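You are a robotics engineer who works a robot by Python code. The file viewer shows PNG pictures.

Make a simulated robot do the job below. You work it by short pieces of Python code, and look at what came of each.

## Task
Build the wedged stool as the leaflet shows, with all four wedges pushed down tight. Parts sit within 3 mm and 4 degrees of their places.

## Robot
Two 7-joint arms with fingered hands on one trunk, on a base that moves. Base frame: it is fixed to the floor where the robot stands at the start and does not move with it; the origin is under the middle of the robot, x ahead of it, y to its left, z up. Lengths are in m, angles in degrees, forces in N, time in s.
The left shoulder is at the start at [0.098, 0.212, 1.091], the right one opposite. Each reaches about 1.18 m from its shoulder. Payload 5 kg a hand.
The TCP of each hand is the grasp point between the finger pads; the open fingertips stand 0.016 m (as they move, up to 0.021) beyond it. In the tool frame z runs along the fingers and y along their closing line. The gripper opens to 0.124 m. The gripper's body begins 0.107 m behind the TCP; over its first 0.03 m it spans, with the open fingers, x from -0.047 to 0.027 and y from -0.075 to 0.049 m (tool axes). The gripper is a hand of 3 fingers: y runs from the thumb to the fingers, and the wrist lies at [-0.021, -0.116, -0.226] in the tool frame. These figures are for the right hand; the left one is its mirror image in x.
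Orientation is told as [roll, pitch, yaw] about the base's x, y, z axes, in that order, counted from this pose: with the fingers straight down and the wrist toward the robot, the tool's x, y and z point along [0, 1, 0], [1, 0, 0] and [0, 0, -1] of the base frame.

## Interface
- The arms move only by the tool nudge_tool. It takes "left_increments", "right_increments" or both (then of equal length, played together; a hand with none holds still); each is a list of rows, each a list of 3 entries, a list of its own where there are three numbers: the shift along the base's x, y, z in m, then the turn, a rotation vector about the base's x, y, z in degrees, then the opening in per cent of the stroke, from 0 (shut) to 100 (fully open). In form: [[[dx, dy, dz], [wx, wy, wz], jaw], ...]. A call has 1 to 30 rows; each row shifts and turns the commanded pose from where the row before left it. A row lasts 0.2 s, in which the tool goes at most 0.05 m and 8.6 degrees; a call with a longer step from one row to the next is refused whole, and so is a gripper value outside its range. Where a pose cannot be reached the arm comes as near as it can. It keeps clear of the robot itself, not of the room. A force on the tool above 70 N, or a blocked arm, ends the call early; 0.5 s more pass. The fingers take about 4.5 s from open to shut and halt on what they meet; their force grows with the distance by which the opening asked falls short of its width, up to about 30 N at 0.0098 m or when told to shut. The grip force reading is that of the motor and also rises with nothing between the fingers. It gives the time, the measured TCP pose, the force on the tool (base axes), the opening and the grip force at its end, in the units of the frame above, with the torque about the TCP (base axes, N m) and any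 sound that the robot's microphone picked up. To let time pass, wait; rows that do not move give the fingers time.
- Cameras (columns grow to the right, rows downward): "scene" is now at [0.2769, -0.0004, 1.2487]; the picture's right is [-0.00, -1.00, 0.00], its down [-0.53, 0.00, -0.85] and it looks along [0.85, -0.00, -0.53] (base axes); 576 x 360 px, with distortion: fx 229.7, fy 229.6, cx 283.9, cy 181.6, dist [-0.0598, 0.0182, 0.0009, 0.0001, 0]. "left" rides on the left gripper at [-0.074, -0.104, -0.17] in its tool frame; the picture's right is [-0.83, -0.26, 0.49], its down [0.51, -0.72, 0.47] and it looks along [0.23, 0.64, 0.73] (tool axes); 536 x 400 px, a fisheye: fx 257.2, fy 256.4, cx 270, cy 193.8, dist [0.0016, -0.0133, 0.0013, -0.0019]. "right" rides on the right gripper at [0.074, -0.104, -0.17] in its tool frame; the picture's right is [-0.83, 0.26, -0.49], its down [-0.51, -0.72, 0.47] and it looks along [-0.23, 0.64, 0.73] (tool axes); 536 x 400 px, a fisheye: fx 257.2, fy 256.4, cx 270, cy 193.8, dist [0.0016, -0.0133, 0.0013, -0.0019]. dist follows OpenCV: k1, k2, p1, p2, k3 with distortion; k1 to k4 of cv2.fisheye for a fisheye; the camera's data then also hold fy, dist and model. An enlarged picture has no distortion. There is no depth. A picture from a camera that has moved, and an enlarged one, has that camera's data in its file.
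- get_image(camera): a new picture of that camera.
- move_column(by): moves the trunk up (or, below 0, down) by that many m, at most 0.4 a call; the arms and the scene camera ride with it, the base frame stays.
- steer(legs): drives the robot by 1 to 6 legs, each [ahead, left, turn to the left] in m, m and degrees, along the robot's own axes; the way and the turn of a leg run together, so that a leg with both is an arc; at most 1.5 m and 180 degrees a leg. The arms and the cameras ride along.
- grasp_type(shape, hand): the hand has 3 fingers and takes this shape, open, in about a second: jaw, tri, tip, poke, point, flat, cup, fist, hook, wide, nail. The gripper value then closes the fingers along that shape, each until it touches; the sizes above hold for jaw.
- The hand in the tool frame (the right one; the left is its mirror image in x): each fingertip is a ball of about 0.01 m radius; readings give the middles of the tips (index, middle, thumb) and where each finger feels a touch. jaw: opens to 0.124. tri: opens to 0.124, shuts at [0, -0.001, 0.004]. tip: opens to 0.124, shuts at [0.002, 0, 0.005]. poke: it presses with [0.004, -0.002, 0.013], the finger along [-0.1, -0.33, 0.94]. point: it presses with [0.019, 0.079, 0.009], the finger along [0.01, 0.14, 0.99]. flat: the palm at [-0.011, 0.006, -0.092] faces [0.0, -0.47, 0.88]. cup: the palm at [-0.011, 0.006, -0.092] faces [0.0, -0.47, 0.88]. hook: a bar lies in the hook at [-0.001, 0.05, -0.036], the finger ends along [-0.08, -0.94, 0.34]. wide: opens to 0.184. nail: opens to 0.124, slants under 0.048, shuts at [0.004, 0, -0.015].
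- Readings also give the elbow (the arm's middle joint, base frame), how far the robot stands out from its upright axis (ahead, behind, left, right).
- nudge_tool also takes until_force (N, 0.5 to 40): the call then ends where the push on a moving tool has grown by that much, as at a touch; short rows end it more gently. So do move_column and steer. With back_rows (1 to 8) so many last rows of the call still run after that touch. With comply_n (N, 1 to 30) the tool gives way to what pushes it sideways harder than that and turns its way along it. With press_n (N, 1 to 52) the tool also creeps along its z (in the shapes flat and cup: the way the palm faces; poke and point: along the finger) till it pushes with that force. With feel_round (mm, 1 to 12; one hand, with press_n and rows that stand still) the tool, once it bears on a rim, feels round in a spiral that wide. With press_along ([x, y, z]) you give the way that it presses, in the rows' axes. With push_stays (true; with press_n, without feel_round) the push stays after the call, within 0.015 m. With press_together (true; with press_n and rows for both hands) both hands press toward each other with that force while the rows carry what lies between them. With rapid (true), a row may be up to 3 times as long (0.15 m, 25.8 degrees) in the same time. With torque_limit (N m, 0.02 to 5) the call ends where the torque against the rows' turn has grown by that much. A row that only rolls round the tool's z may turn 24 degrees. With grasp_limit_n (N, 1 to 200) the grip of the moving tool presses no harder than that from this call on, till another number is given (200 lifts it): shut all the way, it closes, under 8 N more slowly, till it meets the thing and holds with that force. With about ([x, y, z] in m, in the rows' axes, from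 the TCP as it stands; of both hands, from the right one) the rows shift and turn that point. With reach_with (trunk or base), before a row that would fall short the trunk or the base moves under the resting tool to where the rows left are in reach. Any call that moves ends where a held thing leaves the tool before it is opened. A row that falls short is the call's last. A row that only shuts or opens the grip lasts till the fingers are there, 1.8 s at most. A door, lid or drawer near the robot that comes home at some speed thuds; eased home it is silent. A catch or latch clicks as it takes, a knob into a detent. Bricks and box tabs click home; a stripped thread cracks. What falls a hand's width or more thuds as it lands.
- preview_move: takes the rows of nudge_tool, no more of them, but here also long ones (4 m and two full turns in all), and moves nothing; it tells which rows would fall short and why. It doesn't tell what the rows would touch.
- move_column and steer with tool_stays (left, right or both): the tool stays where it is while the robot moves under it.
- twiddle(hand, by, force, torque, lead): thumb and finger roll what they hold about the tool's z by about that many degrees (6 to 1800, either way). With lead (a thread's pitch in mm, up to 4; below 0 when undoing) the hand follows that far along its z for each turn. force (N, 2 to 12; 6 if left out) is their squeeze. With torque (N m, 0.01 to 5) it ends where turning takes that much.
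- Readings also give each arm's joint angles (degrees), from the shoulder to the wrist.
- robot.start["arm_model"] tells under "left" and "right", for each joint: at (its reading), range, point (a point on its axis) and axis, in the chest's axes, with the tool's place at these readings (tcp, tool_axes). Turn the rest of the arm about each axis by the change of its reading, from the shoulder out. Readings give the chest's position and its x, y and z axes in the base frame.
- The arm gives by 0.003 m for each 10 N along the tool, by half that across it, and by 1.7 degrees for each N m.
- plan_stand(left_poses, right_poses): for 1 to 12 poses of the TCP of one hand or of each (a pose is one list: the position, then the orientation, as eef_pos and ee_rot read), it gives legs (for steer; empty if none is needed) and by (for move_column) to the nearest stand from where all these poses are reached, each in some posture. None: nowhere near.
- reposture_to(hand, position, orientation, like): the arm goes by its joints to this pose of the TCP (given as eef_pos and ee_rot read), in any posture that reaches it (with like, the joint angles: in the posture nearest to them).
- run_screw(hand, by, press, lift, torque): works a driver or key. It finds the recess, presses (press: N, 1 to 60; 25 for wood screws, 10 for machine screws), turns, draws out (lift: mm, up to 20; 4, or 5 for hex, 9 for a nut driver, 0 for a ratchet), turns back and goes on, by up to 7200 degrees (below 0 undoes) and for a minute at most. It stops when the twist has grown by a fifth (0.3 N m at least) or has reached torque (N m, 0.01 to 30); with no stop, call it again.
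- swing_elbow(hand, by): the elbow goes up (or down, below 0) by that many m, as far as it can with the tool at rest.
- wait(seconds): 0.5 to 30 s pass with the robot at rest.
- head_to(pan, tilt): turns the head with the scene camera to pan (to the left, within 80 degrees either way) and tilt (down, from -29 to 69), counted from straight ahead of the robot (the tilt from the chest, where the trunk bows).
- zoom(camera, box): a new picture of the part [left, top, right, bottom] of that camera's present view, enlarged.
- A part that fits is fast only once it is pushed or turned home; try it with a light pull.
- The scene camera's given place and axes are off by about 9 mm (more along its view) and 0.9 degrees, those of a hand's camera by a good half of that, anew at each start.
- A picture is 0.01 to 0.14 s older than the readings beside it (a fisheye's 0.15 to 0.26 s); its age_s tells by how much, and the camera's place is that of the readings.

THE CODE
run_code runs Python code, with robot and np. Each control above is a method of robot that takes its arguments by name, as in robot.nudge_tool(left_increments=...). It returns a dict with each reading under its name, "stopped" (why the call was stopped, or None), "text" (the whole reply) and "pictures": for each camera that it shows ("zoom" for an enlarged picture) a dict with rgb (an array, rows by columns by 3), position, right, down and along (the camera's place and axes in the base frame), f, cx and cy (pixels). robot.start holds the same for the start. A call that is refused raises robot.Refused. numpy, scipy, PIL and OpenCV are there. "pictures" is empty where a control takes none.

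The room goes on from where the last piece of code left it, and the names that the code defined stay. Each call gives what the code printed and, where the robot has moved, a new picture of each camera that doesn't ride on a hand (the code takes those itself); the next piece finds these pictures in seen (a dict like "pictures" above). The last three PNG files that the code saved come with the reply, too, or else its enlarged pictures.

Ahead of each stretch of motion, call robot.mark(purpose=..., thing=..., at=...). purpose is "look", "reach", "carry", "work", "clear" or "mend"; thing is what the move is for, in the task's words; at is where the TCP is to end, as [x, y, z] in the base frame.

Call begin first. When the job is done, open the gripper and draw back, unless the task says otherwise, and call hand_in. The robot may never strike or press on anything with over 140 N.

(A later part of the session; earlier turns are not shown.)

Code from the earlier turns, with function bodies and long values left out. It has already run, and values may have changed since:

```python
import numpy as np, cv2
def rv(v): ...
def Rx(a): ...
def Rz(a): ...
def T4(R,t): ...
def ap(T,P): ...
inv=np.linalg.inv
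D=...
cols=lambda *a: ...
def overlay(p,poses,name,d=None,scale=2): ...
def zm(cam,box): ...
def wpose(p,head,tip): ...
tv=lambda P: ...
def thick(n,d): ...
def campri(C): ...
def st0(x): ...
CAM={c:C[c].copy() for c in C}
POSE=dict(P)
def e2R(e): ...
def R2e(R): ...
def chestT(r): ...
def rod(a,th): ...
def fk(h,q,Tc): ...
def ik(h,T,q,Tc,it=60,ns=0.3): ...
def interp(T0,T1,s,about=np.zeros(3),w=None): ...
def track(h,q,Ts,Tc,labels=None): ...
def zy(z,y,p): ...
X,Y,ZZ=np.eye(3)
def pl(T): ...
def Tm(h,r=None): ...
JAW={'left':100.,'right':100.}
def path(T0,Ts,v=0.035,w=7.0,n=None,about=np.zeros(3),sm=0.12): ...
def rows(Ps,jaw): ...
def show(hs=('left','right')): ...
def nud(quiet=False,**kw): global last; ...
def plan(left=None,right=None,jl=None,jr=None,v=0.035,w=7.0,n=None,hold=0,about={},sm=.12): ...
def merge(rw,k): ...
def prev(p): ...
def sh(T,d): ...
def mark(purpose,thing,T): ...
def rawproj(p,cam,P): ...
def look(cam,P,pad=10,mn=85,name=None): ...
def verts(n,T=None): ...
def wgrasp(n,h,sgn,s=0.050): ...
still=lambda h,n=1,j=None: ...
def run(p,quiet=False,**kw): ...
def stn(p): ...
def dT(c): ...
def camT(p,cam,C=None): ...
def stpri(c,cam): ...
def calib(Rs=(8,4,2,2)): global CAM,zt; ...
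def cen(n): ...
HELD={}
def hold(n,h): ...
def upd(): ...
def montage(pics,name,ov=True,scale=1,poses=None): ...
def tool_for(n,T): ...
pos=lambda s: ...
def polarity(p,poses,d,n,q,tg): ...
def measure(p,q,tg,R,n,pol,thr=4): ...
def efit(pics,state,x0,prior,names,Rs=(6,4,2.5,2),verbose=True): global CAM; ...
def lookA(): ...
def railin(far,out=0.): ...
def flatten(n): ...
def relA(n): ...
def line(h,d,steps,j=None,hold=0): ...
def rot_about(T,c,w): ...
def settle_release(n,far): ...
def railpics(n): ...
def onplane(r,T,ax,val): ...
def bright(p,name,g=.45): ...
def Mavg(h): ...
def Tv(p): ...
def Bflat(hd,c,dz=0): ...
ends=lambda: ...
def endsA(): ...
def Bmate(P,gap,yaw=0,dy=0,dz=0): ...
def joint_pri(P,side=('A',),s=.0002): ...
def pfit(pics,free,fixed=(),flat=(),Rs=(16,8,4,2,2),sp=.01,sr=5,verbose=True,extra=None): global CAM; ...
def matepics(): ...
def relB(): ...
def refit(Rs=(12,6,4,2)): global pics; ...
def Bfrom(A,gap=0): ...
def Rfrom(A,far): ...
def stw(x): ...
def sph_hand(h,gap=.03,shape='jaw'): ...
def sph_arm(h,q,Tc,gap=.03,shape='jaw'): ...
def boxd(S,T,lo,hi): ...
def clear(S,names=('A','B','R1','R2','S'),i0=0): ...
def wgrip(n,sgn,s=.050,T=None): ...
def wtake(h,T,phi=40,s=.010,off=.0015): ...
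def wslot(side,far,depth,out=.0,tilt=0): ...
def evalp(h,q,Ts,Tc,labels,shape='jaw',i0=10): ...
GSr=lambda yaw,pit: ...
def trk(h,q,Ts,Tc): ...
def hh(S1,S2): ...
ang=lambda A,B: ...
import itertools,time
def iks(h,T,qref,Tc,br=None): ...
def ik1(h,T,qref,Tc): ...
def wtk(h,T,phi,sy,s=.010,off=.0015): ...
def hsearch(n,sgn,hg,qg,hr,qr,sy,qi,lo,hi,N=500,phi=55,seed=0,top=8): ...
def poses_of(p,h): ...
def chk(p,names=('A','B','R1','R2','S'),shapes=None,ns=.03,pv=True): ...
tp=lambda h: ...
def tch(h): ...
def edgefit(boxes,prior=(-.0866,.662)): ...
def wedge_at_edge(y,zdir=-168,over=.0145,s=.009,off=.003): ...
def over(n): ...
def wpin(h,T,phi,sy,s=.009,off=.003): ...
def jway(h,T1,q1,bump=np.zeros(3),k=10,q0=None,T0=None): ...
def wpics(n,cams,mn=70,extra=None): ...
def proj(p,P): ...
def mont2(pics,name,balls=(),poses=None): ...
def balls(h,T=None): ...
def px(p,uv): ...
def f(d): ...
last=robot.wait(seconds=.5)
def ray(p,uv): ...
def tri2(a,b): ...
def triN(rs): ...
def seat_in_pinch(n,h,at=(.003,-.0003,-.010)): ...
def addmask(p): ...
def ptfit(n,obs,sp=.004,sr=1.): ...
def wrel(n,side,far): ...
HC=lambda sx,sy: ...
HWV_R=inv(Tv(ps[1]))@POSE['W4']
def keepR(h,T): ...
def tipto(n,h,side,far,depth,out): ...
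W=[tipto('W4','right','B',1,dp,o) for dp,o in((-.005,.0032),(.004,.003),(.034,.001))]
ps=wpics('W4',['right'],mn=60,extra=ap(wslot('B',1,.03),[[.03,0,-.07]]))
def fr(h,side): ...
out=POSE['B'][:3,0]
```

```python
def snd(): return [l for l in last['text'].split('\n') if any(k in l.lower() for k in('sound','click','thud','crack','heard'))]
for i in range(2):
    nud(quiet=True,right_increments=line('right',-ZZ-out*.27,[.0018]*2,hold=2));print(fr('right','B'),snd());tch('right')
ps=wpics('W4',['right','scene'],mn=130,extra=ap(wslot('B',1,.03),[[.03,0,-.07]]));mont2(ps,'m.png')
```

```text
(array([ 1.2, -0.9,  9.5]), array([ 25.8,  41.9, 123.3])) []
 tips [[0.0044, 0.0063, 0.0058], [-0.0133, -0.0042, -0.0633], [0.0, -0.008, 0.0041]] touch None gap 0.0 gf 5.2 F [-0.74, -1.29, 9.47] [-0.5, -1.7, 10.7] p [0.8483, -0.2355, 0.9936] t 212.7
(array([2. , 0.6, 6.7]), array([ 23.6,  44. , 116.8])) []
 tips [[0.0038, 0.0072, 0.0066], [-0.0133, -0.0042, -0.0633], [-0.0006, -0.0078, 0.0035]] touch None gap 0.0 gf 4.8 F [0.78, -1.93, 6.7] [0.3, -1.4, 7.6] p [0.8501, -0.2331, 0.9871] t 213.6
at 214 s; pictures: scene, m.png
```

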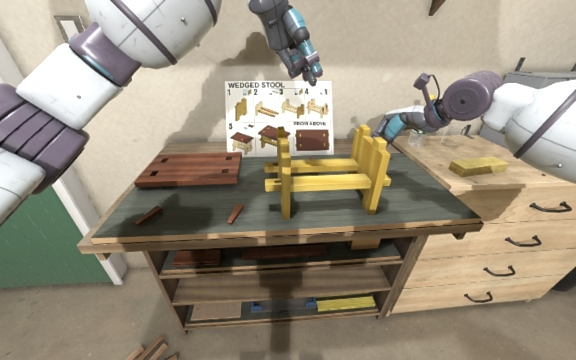

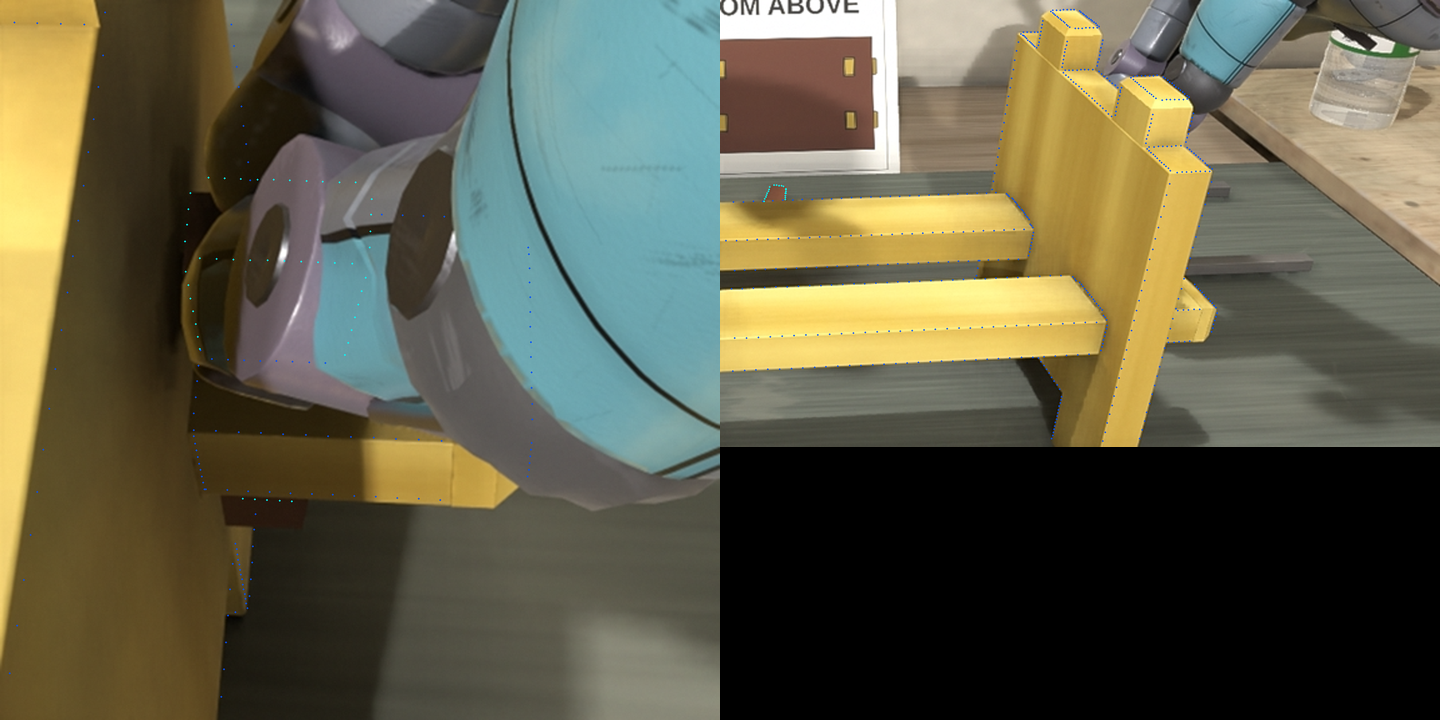

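```python
for i in range(3):
    nud(quiet=True,right_increments=line('right',-ZZ-out*.15,[.0022]*2,hold=2));print(fr('right','B'),snd());tch('right')
    if abs(fr('right','B')[0][0])>5: break
ps=wpics('W4',['right','scene'],mn=130,extra=ap(wslot('B',1,.03),[[.03,0,-.07]]));mont2(ps,'m.png')
```

```text
(array([ 2.3, -0.3, 11.8]), array([ 23.5,  44.2, 116.5])) []
 tips [[0.0038, 0.0072, 0.0066], [-0.0133, -0.0042, -0.0633], [-0.0006, -0.0078, 0.0035]] touch [[0.0021, 0.0037, 0.0087], None, None] gap 0.0 gf 4.8 F [-0.1, -2.34, 11.81] [-0.8, -2.2, 12.2] p [0.8503, -0.2329, 0.9868] t 214.7
(array([ 3.4, -1. , 18.1]), array([ 22.6,  42.6, 116.2])) []
 tips [[0.0038, 0.0063, 0.0062], [-0.0133, -0.0042, -0.0633], [-0.0002, -0.0092, 0.0042]] touch [[0.0001, 0.0043, 0.0094], None, None] gap 0.0 gf 5.4 F [-0.62, -3.46, 18.08] [-1.0, -4.0, 17.5] p [0.8486, -0.2322, 0.9865] t 215.6
(array([ 4.4, -0.5, 23.9]), array([ 22.7,  42.5, 115.9])) []
 tips [[0.0037, 0.0056, 0.0051], [-0.0133, -0.0042, -0.0633], [0.0003, -0.0094, 0.0054]] touch [[-0.0001, 0.005, 0.0109], None, None] gap 0.0 gf 5.2 F [-0.08, -4.46, 23.86] [0.4, -4.6, 24.9] p [0.8485, -0.2323, 0.9862] t 216.5
at 217 s; pictures: scene, m.png
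```

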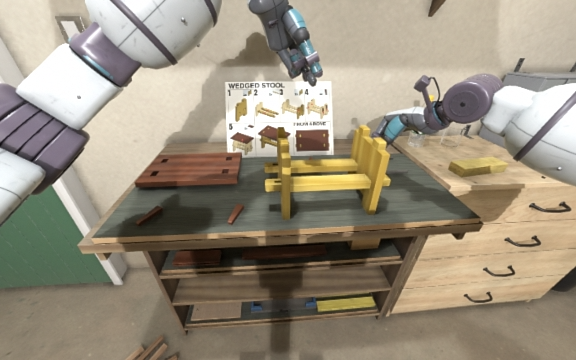

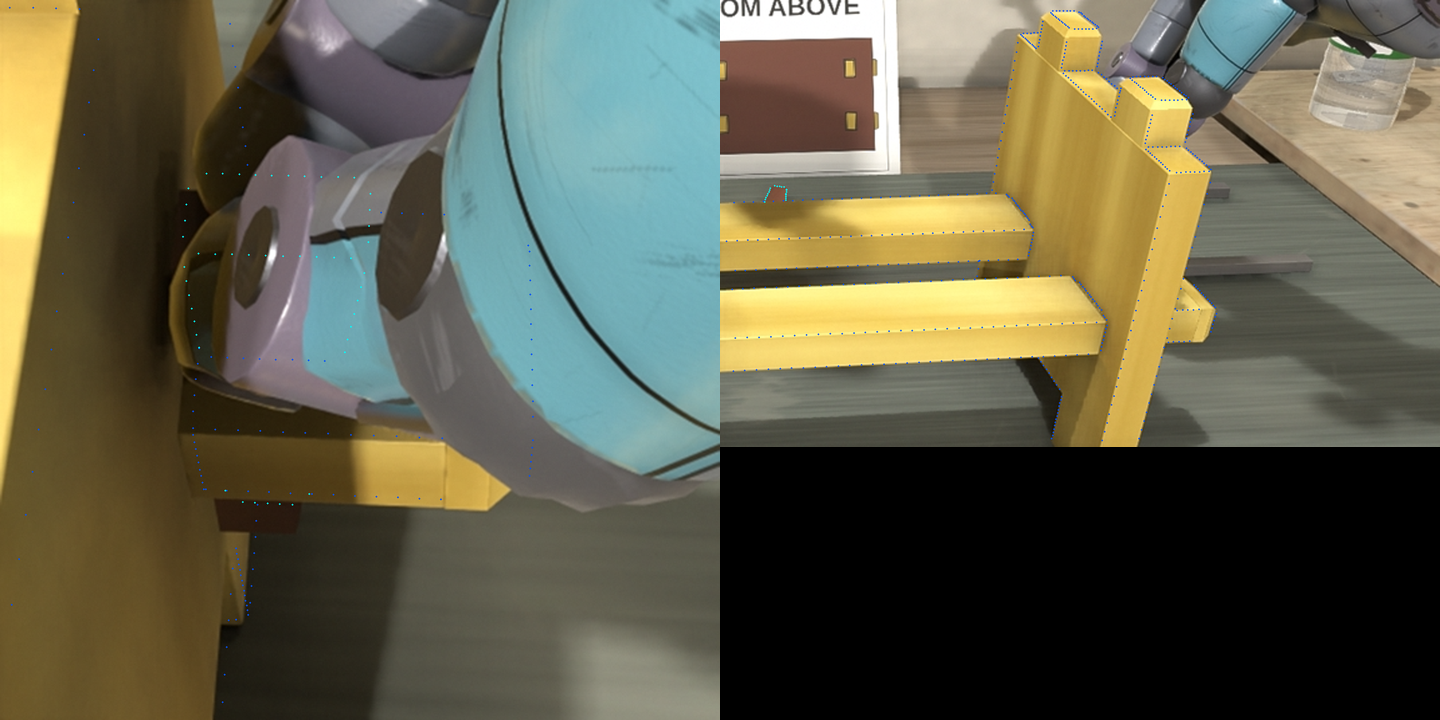

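```python
nud(quiet=True,right_increments=line('right',-ZZ-out*.03,[.0026]*4,hold=2));print(fr('right','B'),snd());tch('right')
ps=wpics('W4',['right','scene'],mn=130,extra=ap(wslot('B',1,.03),[[.03,0,-.07]]));mont2(ps,'m.png')
```

```text
(array([ 6.2,  2.7, 40.7]), array([ 25.2,  43.7, 115.7])) []
 tips [[0.0037, 0.0056, 0.0051], [-0.0133, -0.0042, -0.0633], [0.0003, -0.0094, 0.0054]] touch [[-0.0004, 0.005, 0.0098], None, [0.0001, -0.0018, 0.0088]] gap 0.0 gf 5.3 F [3.29, -5.85, 40.66] [3.2, -6.0, 41.0] p [0.85, -0.2347, 0.986] t 217.8
at 218 s; pictures: scene, m.png
```

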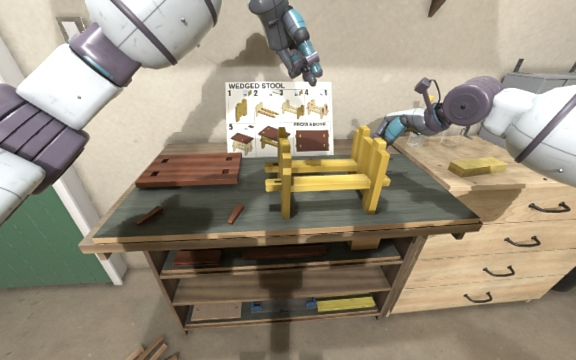

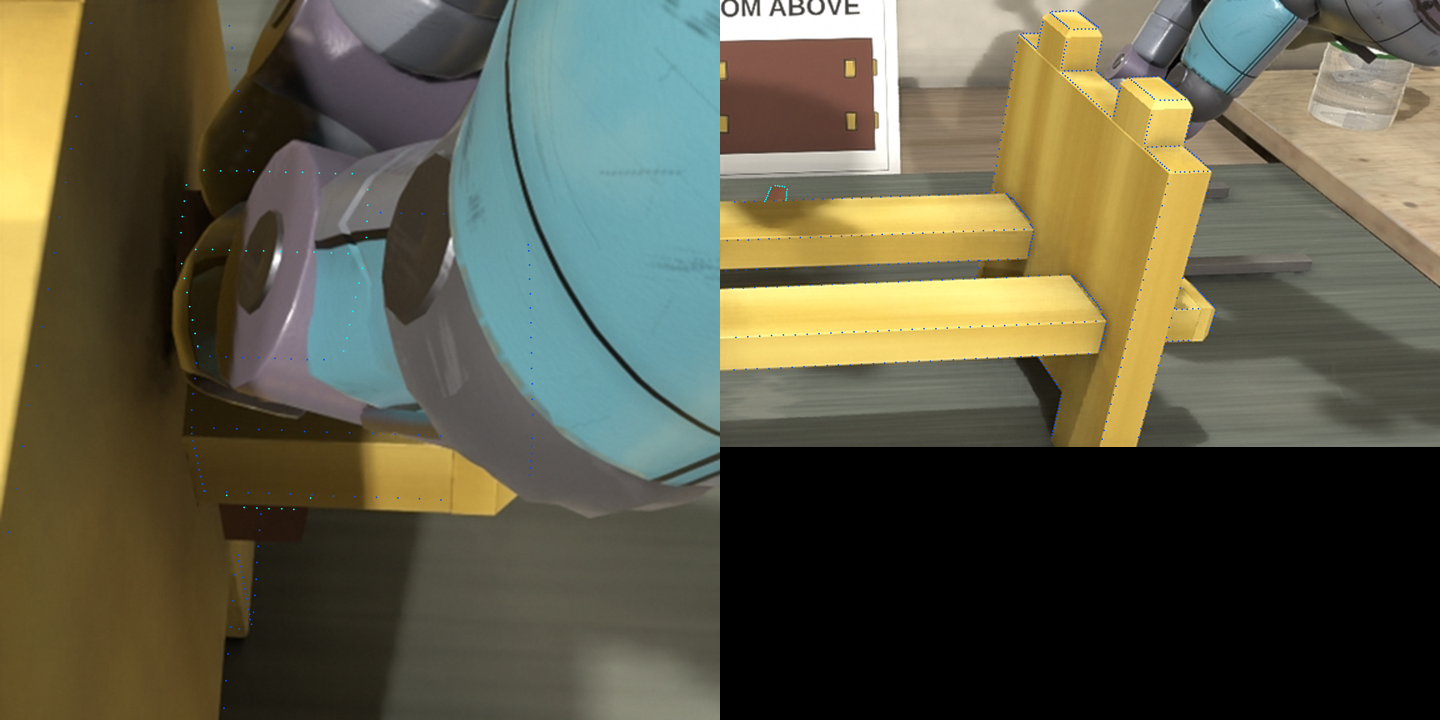

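```python
nud(quiet=True,right_increments=line('right',ZZ+out*.08,[.006,.009,.009,.007],hold=1));print(fr('right','B'))
mark('work','wedge',sh(Tm('right'),[0,0,-.012]))
dz=Tm('right')[2,3]-(.9868-.0125)
nud(quiet=True,right_increments=still('right',1,13)+line('right',-ZZ,[dz/3]*3,13)+still('right',3,0),grasp_limit_n=10);print(fr('right','B'));tch('right')
```

```text
(array([ 0.7,  0.4, -0. ]), array([ 23.9,  44.7, 120.9]))
(array([1. , 1.3, 0.1]), array([ 24.5,  44.2, 103.9]))
 tips [[0.0026, 0.0136, 0.0054], [-0.0137, -0.0054, -0.0679], [-0.0004, -0.0123, 0.002]] touch [[0.0018, 0.0063, 0.0051], None, [0.0025, -0.0033, 0.0036]] gap 0.0063 gf 10.1 F [1.37, -0.84, 0.11] [0.5, -1.3, -0.3] p [0.8504, -0.2339, 0.9742] t 223.0
at 223 s; pictures: scene
```

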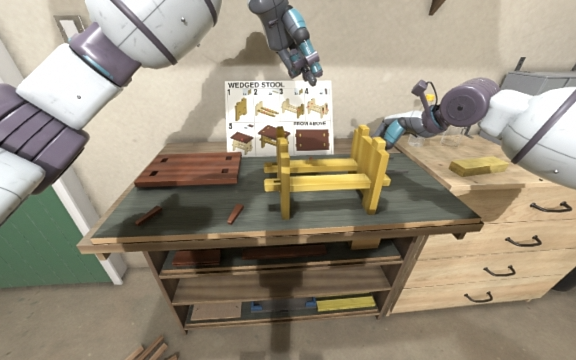

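```python
nud(quiet=True,right_increments=line('right',ZZ,[.001,.001],hold=3));print(fr('right','B'));tch('right')
Tb=sh(Tm('right'),out*.03+[0,0,.03]);mark('clear','wedge',Tb)
nud(quiet=True,right_increments=line('right',-ZZ,[.0015])+still('right',1,14)+line('right',out+ZZ,[.008,.017,.017],14,hold=3));show(['right'])
POSE['W4']=wslot('B',1,.052)
ps=wpics('W4',['right','scene'],mn=130,extra=ap(wslot('B',1,.03),[[.03,0,-.07]]));addmask(ps[0]);pfit(ps,[],fixed=['B','R1'],Rs=(12,6,3,2));mont2(ps,'m.png');bright(ps[0],'b.png')
```

```text
(array([ 0.3,  0. , -2.5]), array([ 23.5,  46.1, 105.1]))
 tips [[0.0025, 0.0125, 0.005], [-0.0132, -0.0037, -0.0713], [-0.0004, -0.0123, 0.002]] touch [[0.0023, 0.0052, 0.0052], None, [0.0014, -0.005, 0.0038]] gap 0.0061 gf 9.8 F [0.03, -0.29, -2.52] [-0.3, -1.6, -2.1] p [0.8522, -0.2328, 0.9754] t 224.2
right p [0.855, -0.2619, 1.0059] e [33.1, 1.3, -5.8] F [-0.1, 0.7, -1.0] M [0.0, 0.01, -0.02] gap 0.0172 gf 0.1 q [124.0, 61.0, -76.0, 97.0, 86.0, -55.0, 54.0] elb [0.3553, -0.617, 1.0899]
t 226.7 stopped: None | left_mean force: [-0.02, 0.37, 0.01] | right_mean force: [-0.33, -0.41, 0.22] | right joints allow a turn about the tool's z of: [160.0, -140.0]
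fit: r/B 13/50 0.34 r/R1 17/42 0.61 s/B 200/235 0.64 s/R1 73/74 0.29
  st right [ 0.7 -0.3  0.1] [ 0.05  0.07 -0.03]
  st scene [ 0.6 -0.1 -0.3] [0.03 0.14 0.04]
at 227 s; pictures: scene, m.png, b.png
```

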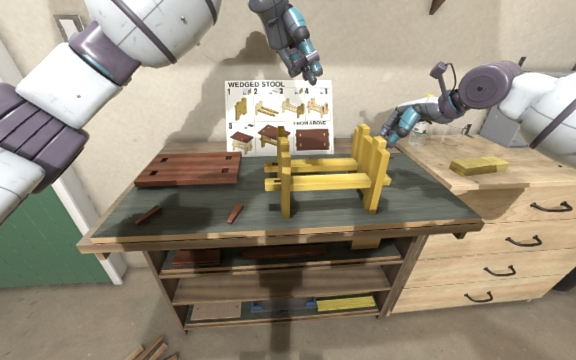

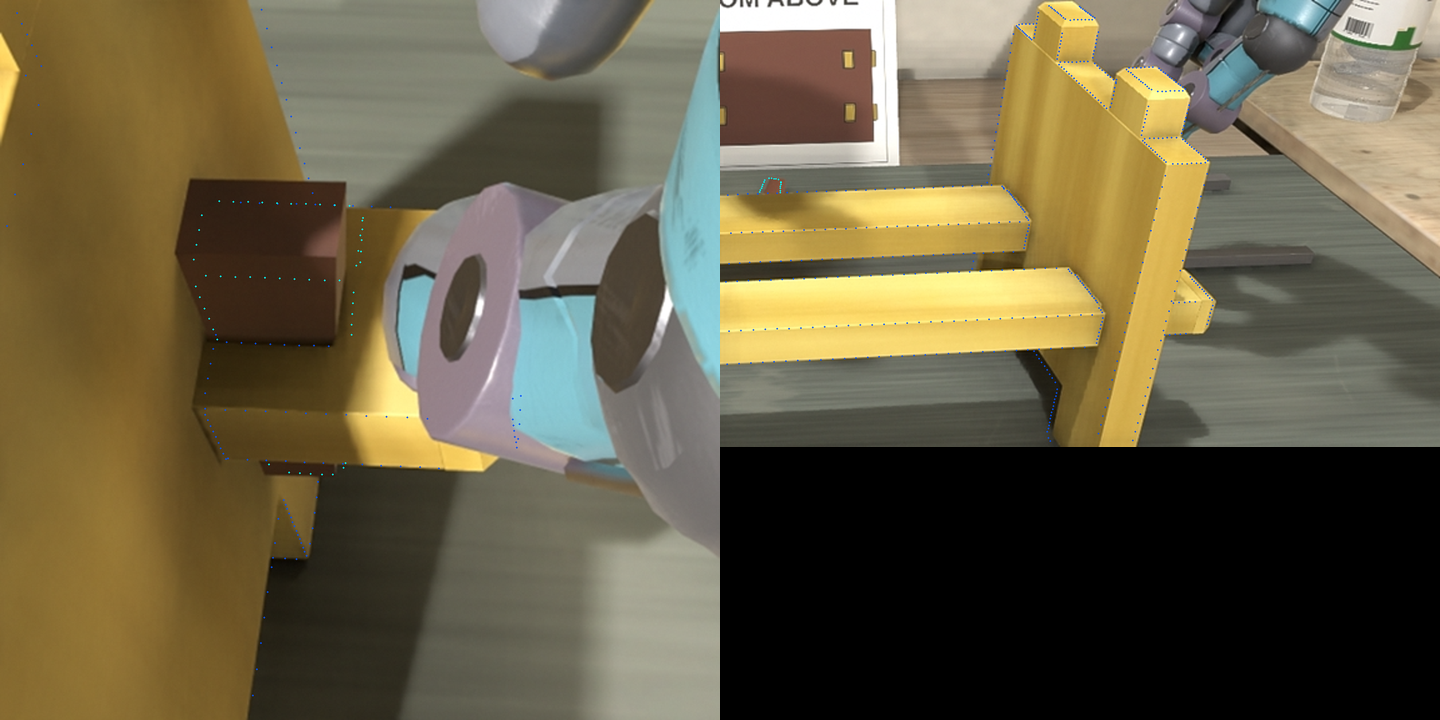

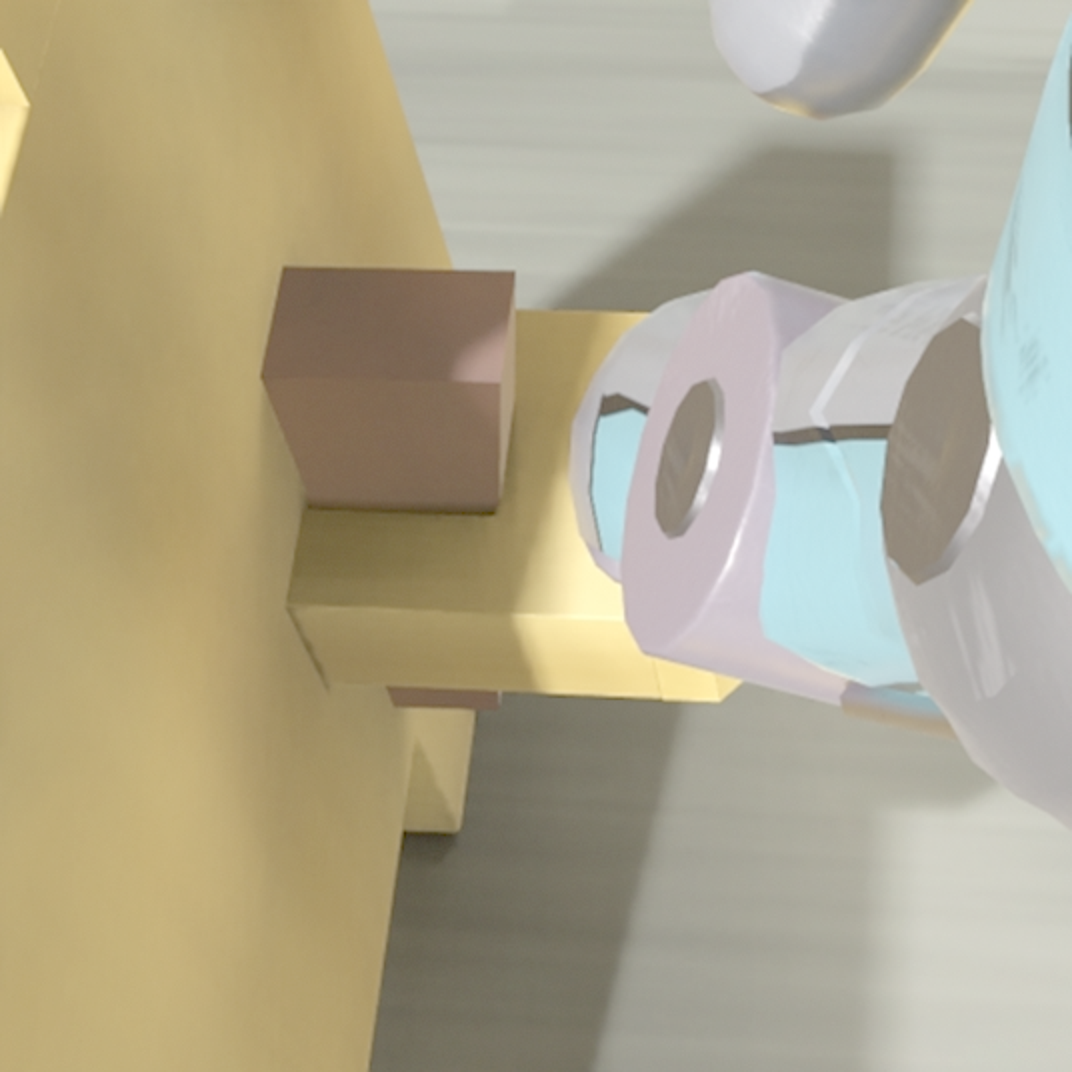

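```python
GROUP=['A','B','R1','R2','W4']
def gfit(pics,Rs=(10,5,3,2),sp=.004,sr=2,names=None,flat=True):
    global CAM
    pics=[p for p in pics if p is not None];S=sorted({stn(p) for p in pics});P0={n:POSE[n].copy() for n in POSE};c=(P0['A'][:3,3]+P0['B'][:3,3])/2
    def st(x):
        C=dict(CAM);P=dict(P0);a=x[:6]*([1,1,0,0,0,1] if flat else 1);R=rv(a[3:])
        for n in GROUP:P[n]=T4(R,c-R@c+a[:3])@P0[n]
        for j,s in enumerate(S): C[s]=x[6+6*j:12+6*j]
        return D,C,(lambda p:P)
    pri=lambda x:np.r_[x[:3]/sp,x[3:6]/np.radians(sr),np.concatenate([stpri(x[6+6*j:12+6*j],s[0])*(6 if s[0]=='scene' else 1.5) for j,s in enumerate(S)])]
    x=efit(pics,st,np.zeros(6+6*len(S)),pri,names or ['A','B','R1','R2'],Rs=Rs);_,CAM,pf=st(x);POSE.update(pf(None));print('frame moved',(x[:3]*1000).round(1),np.degrees(x[3:6]).round(2))
zs=[look('scene',verts(n,POSE[n])) for n in 'AB']
gfit(zs+ps,Rs=(14,7,3,2))
ptfit('W4',[(ps[0],HC(-1,1),[190,180]),(ps[0],HC(1,1),[346,183]),(ps[0],HC(-1,-1),[176,253]),(ps[0],HC(1,-1),[336,257]),(ps[0],[-.0101,-.00355,-.0705],[266,474])],sp=.003,sr=3)
wrel('W4','B',1);mont2(zs+ps[:1],'m.png')
```

```text
fit: s/A 238/281 0.27 s/B 138/163 0.59 s/R1 157/158 0.29 s/R2 159/161 0.17 s/A 163/186 0.37 s/B 242/269 0.59 s/R1 88/89 0.24 s/R2 115/116 0.26 r/B 18/49 0.62 r/R1 16/42 0.28 s/B 203/236 0.74 s/R1 73/74 0.34 s/R2 99/100 0.24
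frame moved [1.  1.6 0. ] [ 0.   -0.    0.14]
ptfit [2.2 1.8 0.3] [-0.83  2.49  0.21] [-0.4  0.5  0.4  0.7 -0.6 -0.5  0.5 -0.5  0.1 -0.1]
W4 tip (out,across,up) mm [ -0.9  -0.3 -51.7] head [-1.6  2.8 18.7] rot [-2.6 -0.6  0.2]
at 227 s; pictures: m.png
```

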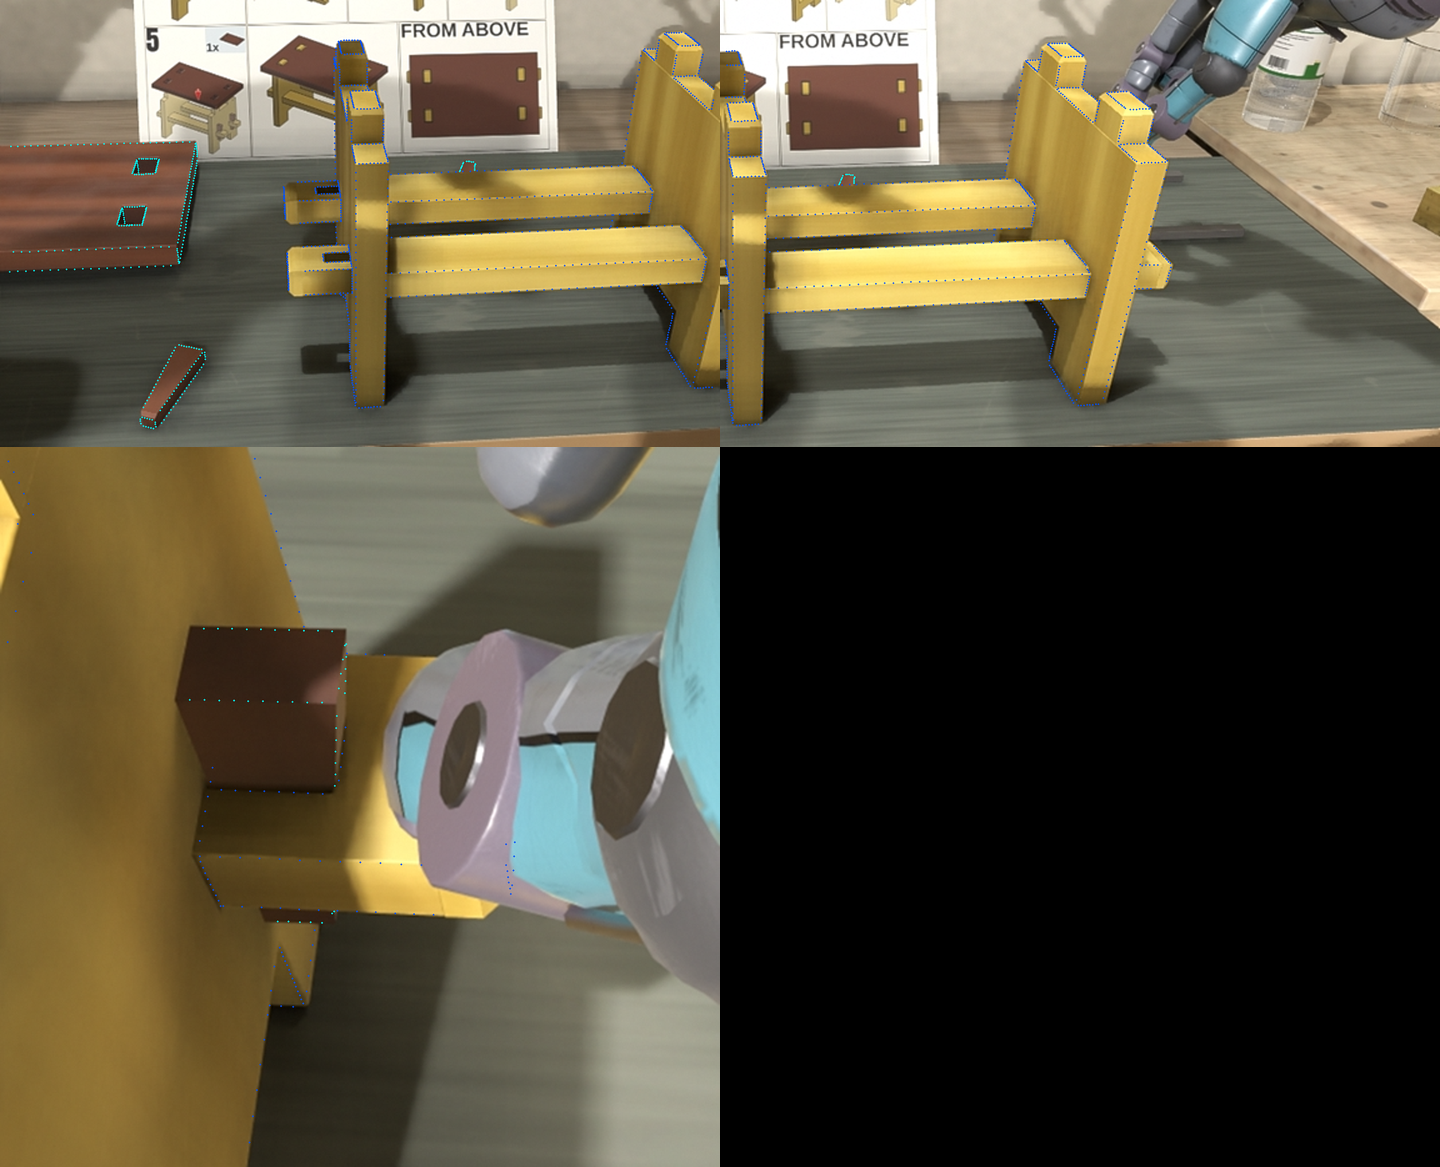

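```python
POSE['W4']=wslot('B',1,.049)
Tc=chestT(last);qL0=np.array(last['left_joint angles']);qR0=np.array(last['right_joint angles'])
yv=HWV_R[:3,1];print(HWV_R.round(3))
PF={h:(lambda y:T4(cols(np.cross(y,ZZ-y*y[2])/np.linalg.norm(ZZ-y*y[2]),y,(ZZ-y*y[2])/np.linalg.norm(ZZ-y*y[2])),[s*.0016,-.0003,.004]))(yv*[s,1,1]) for h,s in(('right',1),('left',-1))}
G=wgrip('W2',1)
for dy in(0,-15,-25,-35):
    T=rot_about(G,G[:3,3],[0,0,dy]);o=ik1('left',T,qL0,Tc);print(dy,o[0].round(),round(o[1]),clear(sph_arm('left',o[0],Tc,.04,'jaw')))
for y,zd,ph in itertools.product((.06,.13),(160,172,185),(55,65)):
    T=wpin('left',wedge_at_edge(y,zd),ph,-1);o=ik1('left',T,np.array([143,23,-123,136,48,-101,-39.]),Tc)
    print(y,zd,ph,o and (o[0].round().tolist(),round(o[1]),o[2][3].round(2).tolist(),o[2][5].round(2).tolist()))
def wlen(n,T=None,h='left'):
    T=POSE[n] if T is None else T;a=np.array([0,0,0.]);b=np.array([-.005,0,-.0705]);return T@zy(-Y,b-a,(a+b)/2+[0,.0163-D['wt']/2,0])@T4(np.eye(3),[-.003 if h=='left' else .003,0,0])
for h,q in(('left',qL0),('right',qR0)):
    T=wlen('W3',h=h);print(np.round(pl(T),3))
    for q3 in(-50,-80,-110):
        q1,e,m,P=ik(h,T,np.r_[q[:2],q3,q[3:]],Tc,40,0);print(h,q1.round(),round(e,3),P[3].round(2),clear(sph_arm(h,q1,Tc,.08,'jaw')))
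```

```text
[[-0.817  0.183  0.546  0.008]
 [ 0.208  0.978 -0.016 -0.001]
 [-0.537  0.1   -0.838 -0.002]
 [ 0.     0.     0.     1.   ]]
0 [ 152.   27. -119.  109.   93. -101.  156.] 14 (-0.014, 'A', 17)
-15 [ 150.   31. -116.  114.   83. -101.  145.] 14 (-0.016, 'A', 17)
-25 [ 148.   34. -113.  117.   76. -100.  136.] 15 (0.0, 'A', 17)
-35 [ 145.   37. -110.  119.   70.  -98.  127.] 17 (0.01, 'A', 17)
0.06 160 55 ([138.0, 28.0, -113.0, 137.0, 41.0, -94.0, -45.0], 7, [0.53, 0.41, 1.17], [0.43, 0.0, 1.02])
0.06 160 65 ([133.0, 35.0, -110.0, 141.0, 35.0, -89.0, -57.0], 3, [0.51, 0.46, 1.13], [0.43, 0.04, 1.02])
0.06 172 55 ([143.0, 20.0, -117.0, 132.0, 51.0, -97.0, -32.0], 12, [0.54, 0.35, 1.21], [0.45, -0.04, 1.02])
0.06 172 65 ([139.0, 27.0, -114.0, 137.0, 43.0, -95.0, -43.0], 7, [0.53, 0.4, 1.17], [0.44, -0.01, 1.02])
0.06 185 55 ([146.0, 14.0, -119.0, 126.0, 63.0, -98.0, -22.0], 17, [0.55, 0.3, 1.24], [0.48, -0.08, 1.02])
0.06 185 65 ([144.0, 19.0, -117.0, 131.0, 54.0, -97.0, -29.0], 13, [0.54, 0.33, 1.22], [0.46, -0.05, 1.02])
0.13 160 55 ([135.0, 40.0, -112.0, 143.0, 36.0, -93.0, -52.0], 1, [0.48, 0.49, 1.14], [0.43, 0.07, 1.02])
0.13 160 65 None
0.13 172 55 ([141.0, 31.0, -117.0, 138.0, 46.0, -97.0, -37.0], 6, [0.51, 0.43, 1.18], [0.44, 0.03, 1.02])
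0.13 172 65 ([136.0, 39.0, -113.0, 142.0, 37.0, -94.0, -49.0], 2, [0.49, 0.48, 1.14], [0.43, 0.06, 1.02])
0.13 185 55 ([145.0, 24.0, -120.0, 132.0, 57.0, -99.0, -25.0], 12, [0.53, 0.37, 1.22], [0.47, -0.01, 1.02])
0.13 185 65 ([142.0, 29.0, -118.0, 137.0, 48.0, -98.0, -34.0], 7, [0.52, 0.42, 1.19], [0.45, 0.02, 1.02])
[  1.005  -0.094   0.886   0.      0.    -11.467]
left [119.   9. -73.  58.  53. -70.  38.] 0.0 [0.57 0.25 1.04] (-0.027, 'A', 21)
left [125.  10. -85.  58.  63. -65.  41.] 0.0 [0.58 0.26 1.09] (-0.014, 'A', 21)
left [130.  10. -96.  58.  72. -59.  44.] 0.0 [0.57 0.26 1.12] (-0.003, 'A', 21)
[  1.006  -0.088   0.886   0.      0.    -11.467]
right [122.  23. -80.  69.  52. -76.  58.] 0.0 [ 0.55 -0.37  1.07] (-0.04, 'B', 23)
right [129.  24. -92.  69.  61. -70.  62.] 0.0 [ 0.55 -0.37  1.11] (-0.016, 'B', 22)
right [ 136.   23. -106.   69.   70.  -64.   66.] 0.0 [ 0.55 -0.37  1.16] (0.005, 'B', 22)
at 227 s; pictures: none, as the robot has not moved
```

```python
z=look('scene',verts('W2',POSE['W2']),mn=60);pfit([z],['W2'],flat=['W2'],Rs=(6,3,2),sp=.002,sr=1,verbose=False)
def cage(n,sgn,s=.05,dy=0): G=wgrip(n,sgn,s);return rot_about(G,G[:3,3],[0,0,dy])@T4(Rx(-1.),[0,.001,0])
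G=cage('W2',1,.050,-38)@T4(np.eye(3),[0,.002,0]);pre=sh(G,[0,0,.025])
mid=interp(Tm('left'),pre,.5);mid[:3,3]=[.71,.125,1.11]
wp=[mid,sh(G,[0,.012,.09]),pre]
p=plan(left=wp,jl=42,hold=3,v=.03);JJ=last['left_finger_gap'];last['left_finger_gap']=.124;chk(p,shapes={'left':'jaw'});last['left_finger_gap']=JJ
q=ik1('left',G,qL0,Tc)[0]
for y in(.08,.10,.12):
    Te=wgrip('W2',1,T=wedge_at_edge(y,183));print(y);evalp('left',q,[interp(G,Te,s) for s in(.0,.15,.4,.7,1)],Tc,list('abcde'),i0=0)
```

```text
W2 moved mm [-0.   0.1  0. ] deg [ 0.    0.   -0.03] sd [0.4 0.3 2. ] [1.  1.  0.1]
left clear (0.034, 'A', 17, 15) err 0.000 margin 1 q [ 135.   40.  -95.  120.   64. -108.  119.] gap 0.052
hands (0.195, 10, 17, 0) rows 19
19 rows; preview: every row is in reach
left fingertips at the last pose, as now bent (base frame): [[0.717, 0.144, 0.907], [0.686, 0.135, 0.968], [0.68, 0.111, 0.908]]
0.08
left a q [ 145.   38. -110.  120.   68.  -97.  125.] err 0.000/0.000 margin 18/18 elbow [0.48 0.48 1.21] wr [0.6  0.06 1.11] (0.014, 'A', 17)
left b q [ 141.   43. -105.  124.   60.  -91.  107.] err 0.000/0.000 margin 20/20 elbow [0.46 0.51 1.18] wr [0.58 0.09 1.11] (0.051, 'A', 17)
left c q [131.  51. -93. 126.  57. -77.  74.] err 0.000/0.000 margin 18/18 elbow [0.43 0.56 1.12] wr [0.58 0.14 1.11] (0.037, 'R2', 4)
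left d q [123.  55. -84. 121.  74. -60.  28.] err 0.000/0.000 margin 23/18 elbow [0.4  0.58 1.08] wr [0.61 0.19 1.11] (0.003, 'R2', 3)
left e q [118.  51. -77. 111. 101. -63. -22.] err 0.000/0.000 margin 33/25 elbow [0.42 0.56 1.05] wr [0.68 0.2  1.11] (-0.0, 'R2', 8)
0.1
left a q [ 145.   38. -110.  120.   68.  -97.  125.] err 0.000/0.000 margin 18/18 elbow [0.48 0.48 1.21] wr [0.6  0.06 1.11] (0.014, 'A', 17)
left b q [ 141.   44. -105.  124.   60.  -91.  107.] err 0.000/0.000 margin 20/20 elbow [0.46 0.52 1.18] wr [0.58 0.09 1.11] (0.051, 'A', 17)
left c q [131.  52. -93. 126.  57. -77.  73.] err 0.000/0.000 margin 18/18 elbow [0.42 0.57 1.12] wr [0.58 0.15 1.11] (0.045, 'R2', 4)
left d q [123.  57. -84. 121.  75. -60.  26.] err 0.000/0.000 margin 23/18 elbow [0.39 0.59 1.08] wr [0.61 0.21 1.11] (0.017, 'R2', 3)
left e q [118.  53. -77. 111. 102. -63. -24.] err 0.000/0.000 margin 33/25 elbow [0.41 0.57 1.05] wr [0.68 0.22 1.11] (0.01, 'R2', 8)
0.12
left a q [ 145.   38. -110.  120.   68.  -97.  125.] err 0.000/0.000 margin 18/18 elbow [0.48 0.48 1.21] wr [0.6  0.06 1.11] (0.014, 'A', 17)
left b q [ 141.   44. -105.  124.   60.  -91.  107.] err 0.000/0.000 margin 20/20 elbow [0.46 0.52 1.18] wr [0.58 0.1  1.11] (0.052, 'A', 17)
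left c q [131.  53. -93. 127.  57. -76.  73.] err 0.000/0.000 margin 17/17 elbow [0.41 0.57 1.12] wr [0.57 0.16 1.11] (0.053, 'R2', 4)
left d q [123.  58. -84. 122.  76. -60.  25.] err 0.000/0.000 margin 22/18 elbow [0.38 0.6  1.08] wr [0.61 0.22 1.11] (0.031, 'R2', 3)
left e q [117.  55. -77. 111. 103. -64. -26.] err 0.000/0.000 margin 33/25 elbow [0.4  0.58 1.05] wr [0.68 0.24 1.11] (0.028, 'R2', 8)
at 227 s; pictures: scene, 787_zoom.png
```

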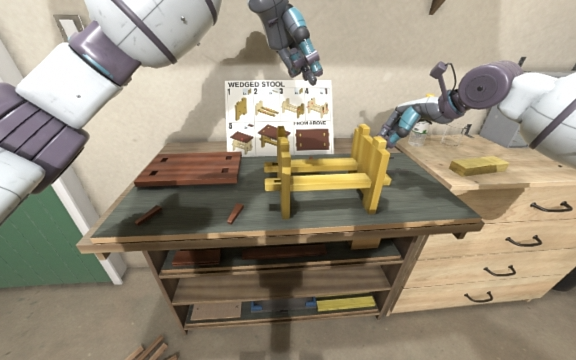

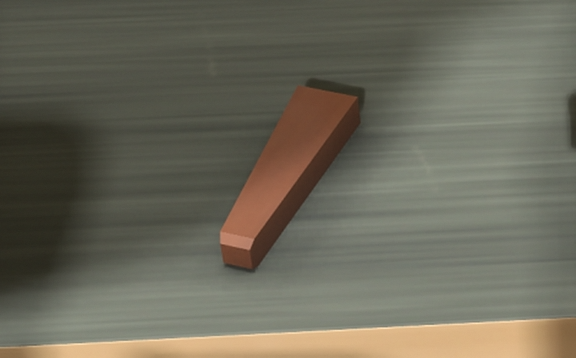

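```python
mark('reach','wedge',G);last=robot.grasp_type(shape='jaw',hand='left');JAW['left']=100
p=plan(left=wp,jl=42,hold=4,v=.03)
if 'every row' in chk(p): run(p);tch('left')
def balls3(h,T=None):
    t=ap(Tm(h) if T is None else T,np.array(last[h+'_fingertips']));return [(t[0],.0085),(t[1],.0085),(t[2],.0095)]
ps=wpics('W2',['scene','left'],mn=70,extra=tp('left'));addmask(ps[1]);mont2(ps,'m.png',balls3('left'))
```

```text
left clear (0.034, 'A', 17, 15) err 0.000 margin 1 q [ 136.   40.  -95.  120.   64. -107.  119.] gap 0.052
hands (0.195, 10, 17, 0) rows 20
20 rows; preview: every row is in reach
left fingertips at the last pose, as now bent (base frame): [[0.755, 0.172, 0.909], [0.739, 0.19, 0.908], [0.647, 0.08, 0.908]]
left p [0.6989, 0.1298, 0.9116] e [0.2, -1.2, 43.7] F [0.6, 0.0, 0.4] M [-0.01, 0.0, 0.01] gap 0.0512 gf 0.1 q [141.0, 39.0, -102.0, 120.0, 67.0, -103.0, 121.0] elb [0.4823, 0.4848, 1.1897]
t 231.9 stopped: None | left_mean force: [0.02, -0.04, -0.07] | right_mean force: [0.03, 0.03, 0.12] | left joints allow a turn about the tool's z of: [280.0, -60.0]
 tips [[-0.0085, 0.0349, 0.0048], [0.0161, 0.0367, 0.0048], [0.0002, -0.0366, 0.0037]] touch None gap 0.0512 gf 0.1 F [0.02, -0.04, -0.07] [0.6, 0.0, 0.4] p [0.6989, 0.1298, 0.9116] t 231.9
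at 232 s; pictures: scene, m.png
```

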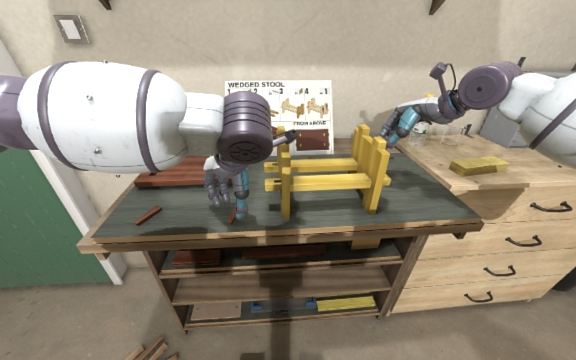

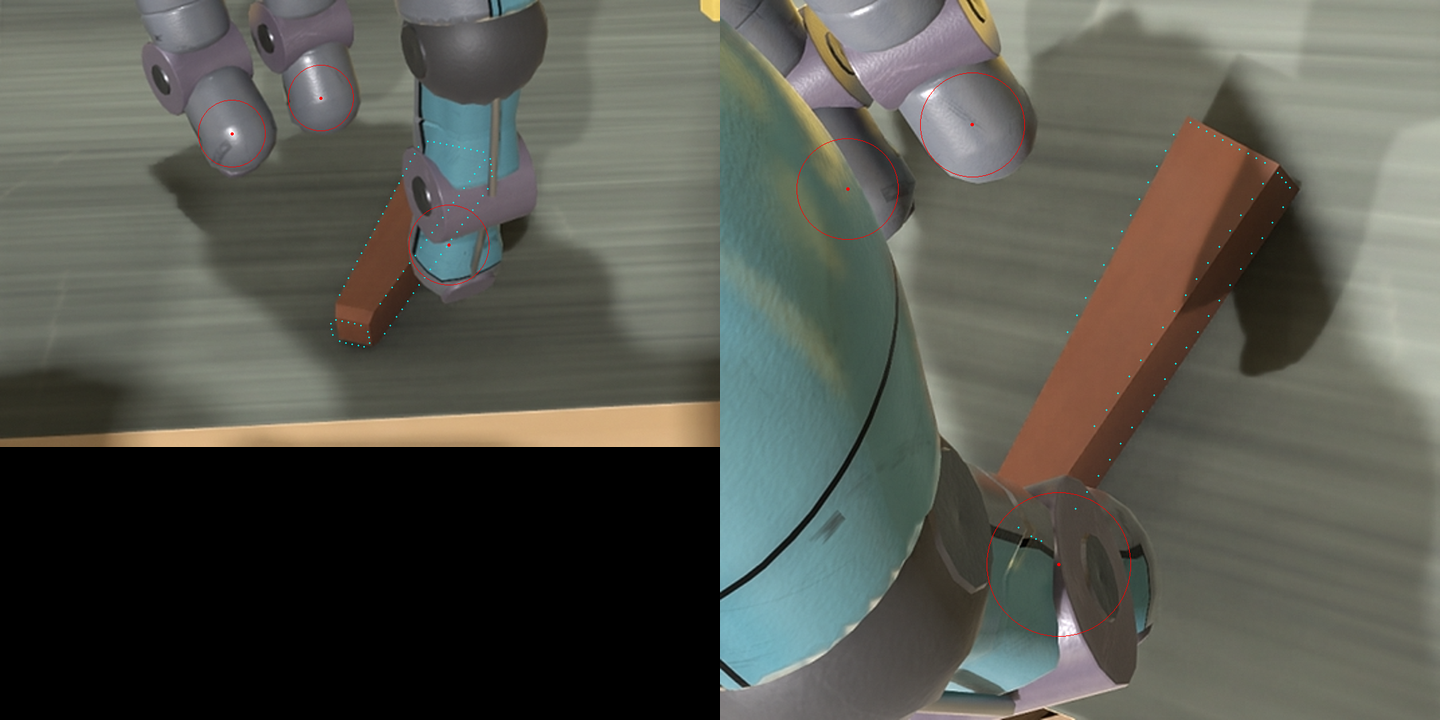

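```python
p=plan(left=sh(G,[0,0,.0015]),n=4,hold=1);run(p,quiet=True);tch('left')
nud(quiet=True,left_increments=still('left',3,0),grasp_limit_n=4,press_n=2);tch('left')
Wg=Tm('left')@inv(inv(POSE['W2'])@cage('W2',1,.047));POSE['W2']=Wg;flatten('W2')
ps=wpics('W2',['scene','left'],mn=70,extra=tp('left'));addmask(ps[1]);mont2(ps,'m.png')
```

```text
tips [[-0.0085, 0.0349, 0.0048], [0.0161, 0.0367, 0.0048], [0.0002, -0.0366, 0.0037]] touch None gap 0.0512 gf 0.0 F None [0.3, -0.2, 0.1] p [0.6991, 0.1311, 0.8884] t 233.2
 tips [[-0.0082, 0.0107, 0.0053], [0.0159, 0.0105, 0.0047], [-0.0002, -0.0176, 0.0036]] touch [[-0.0088, 0.0034, 0.0071], [0.0138, 0.0019, 0.0067], [0.0, -0.0094, 0.0075]] gap 0.0065 gf 3.9 F [-0.08, -0.15, 2.49] [-0.6, 0.7, 2.1] p [0.6999, 0.1309, 0.8875] t 236.6
at 237 s; pictures: scene, m.png
```

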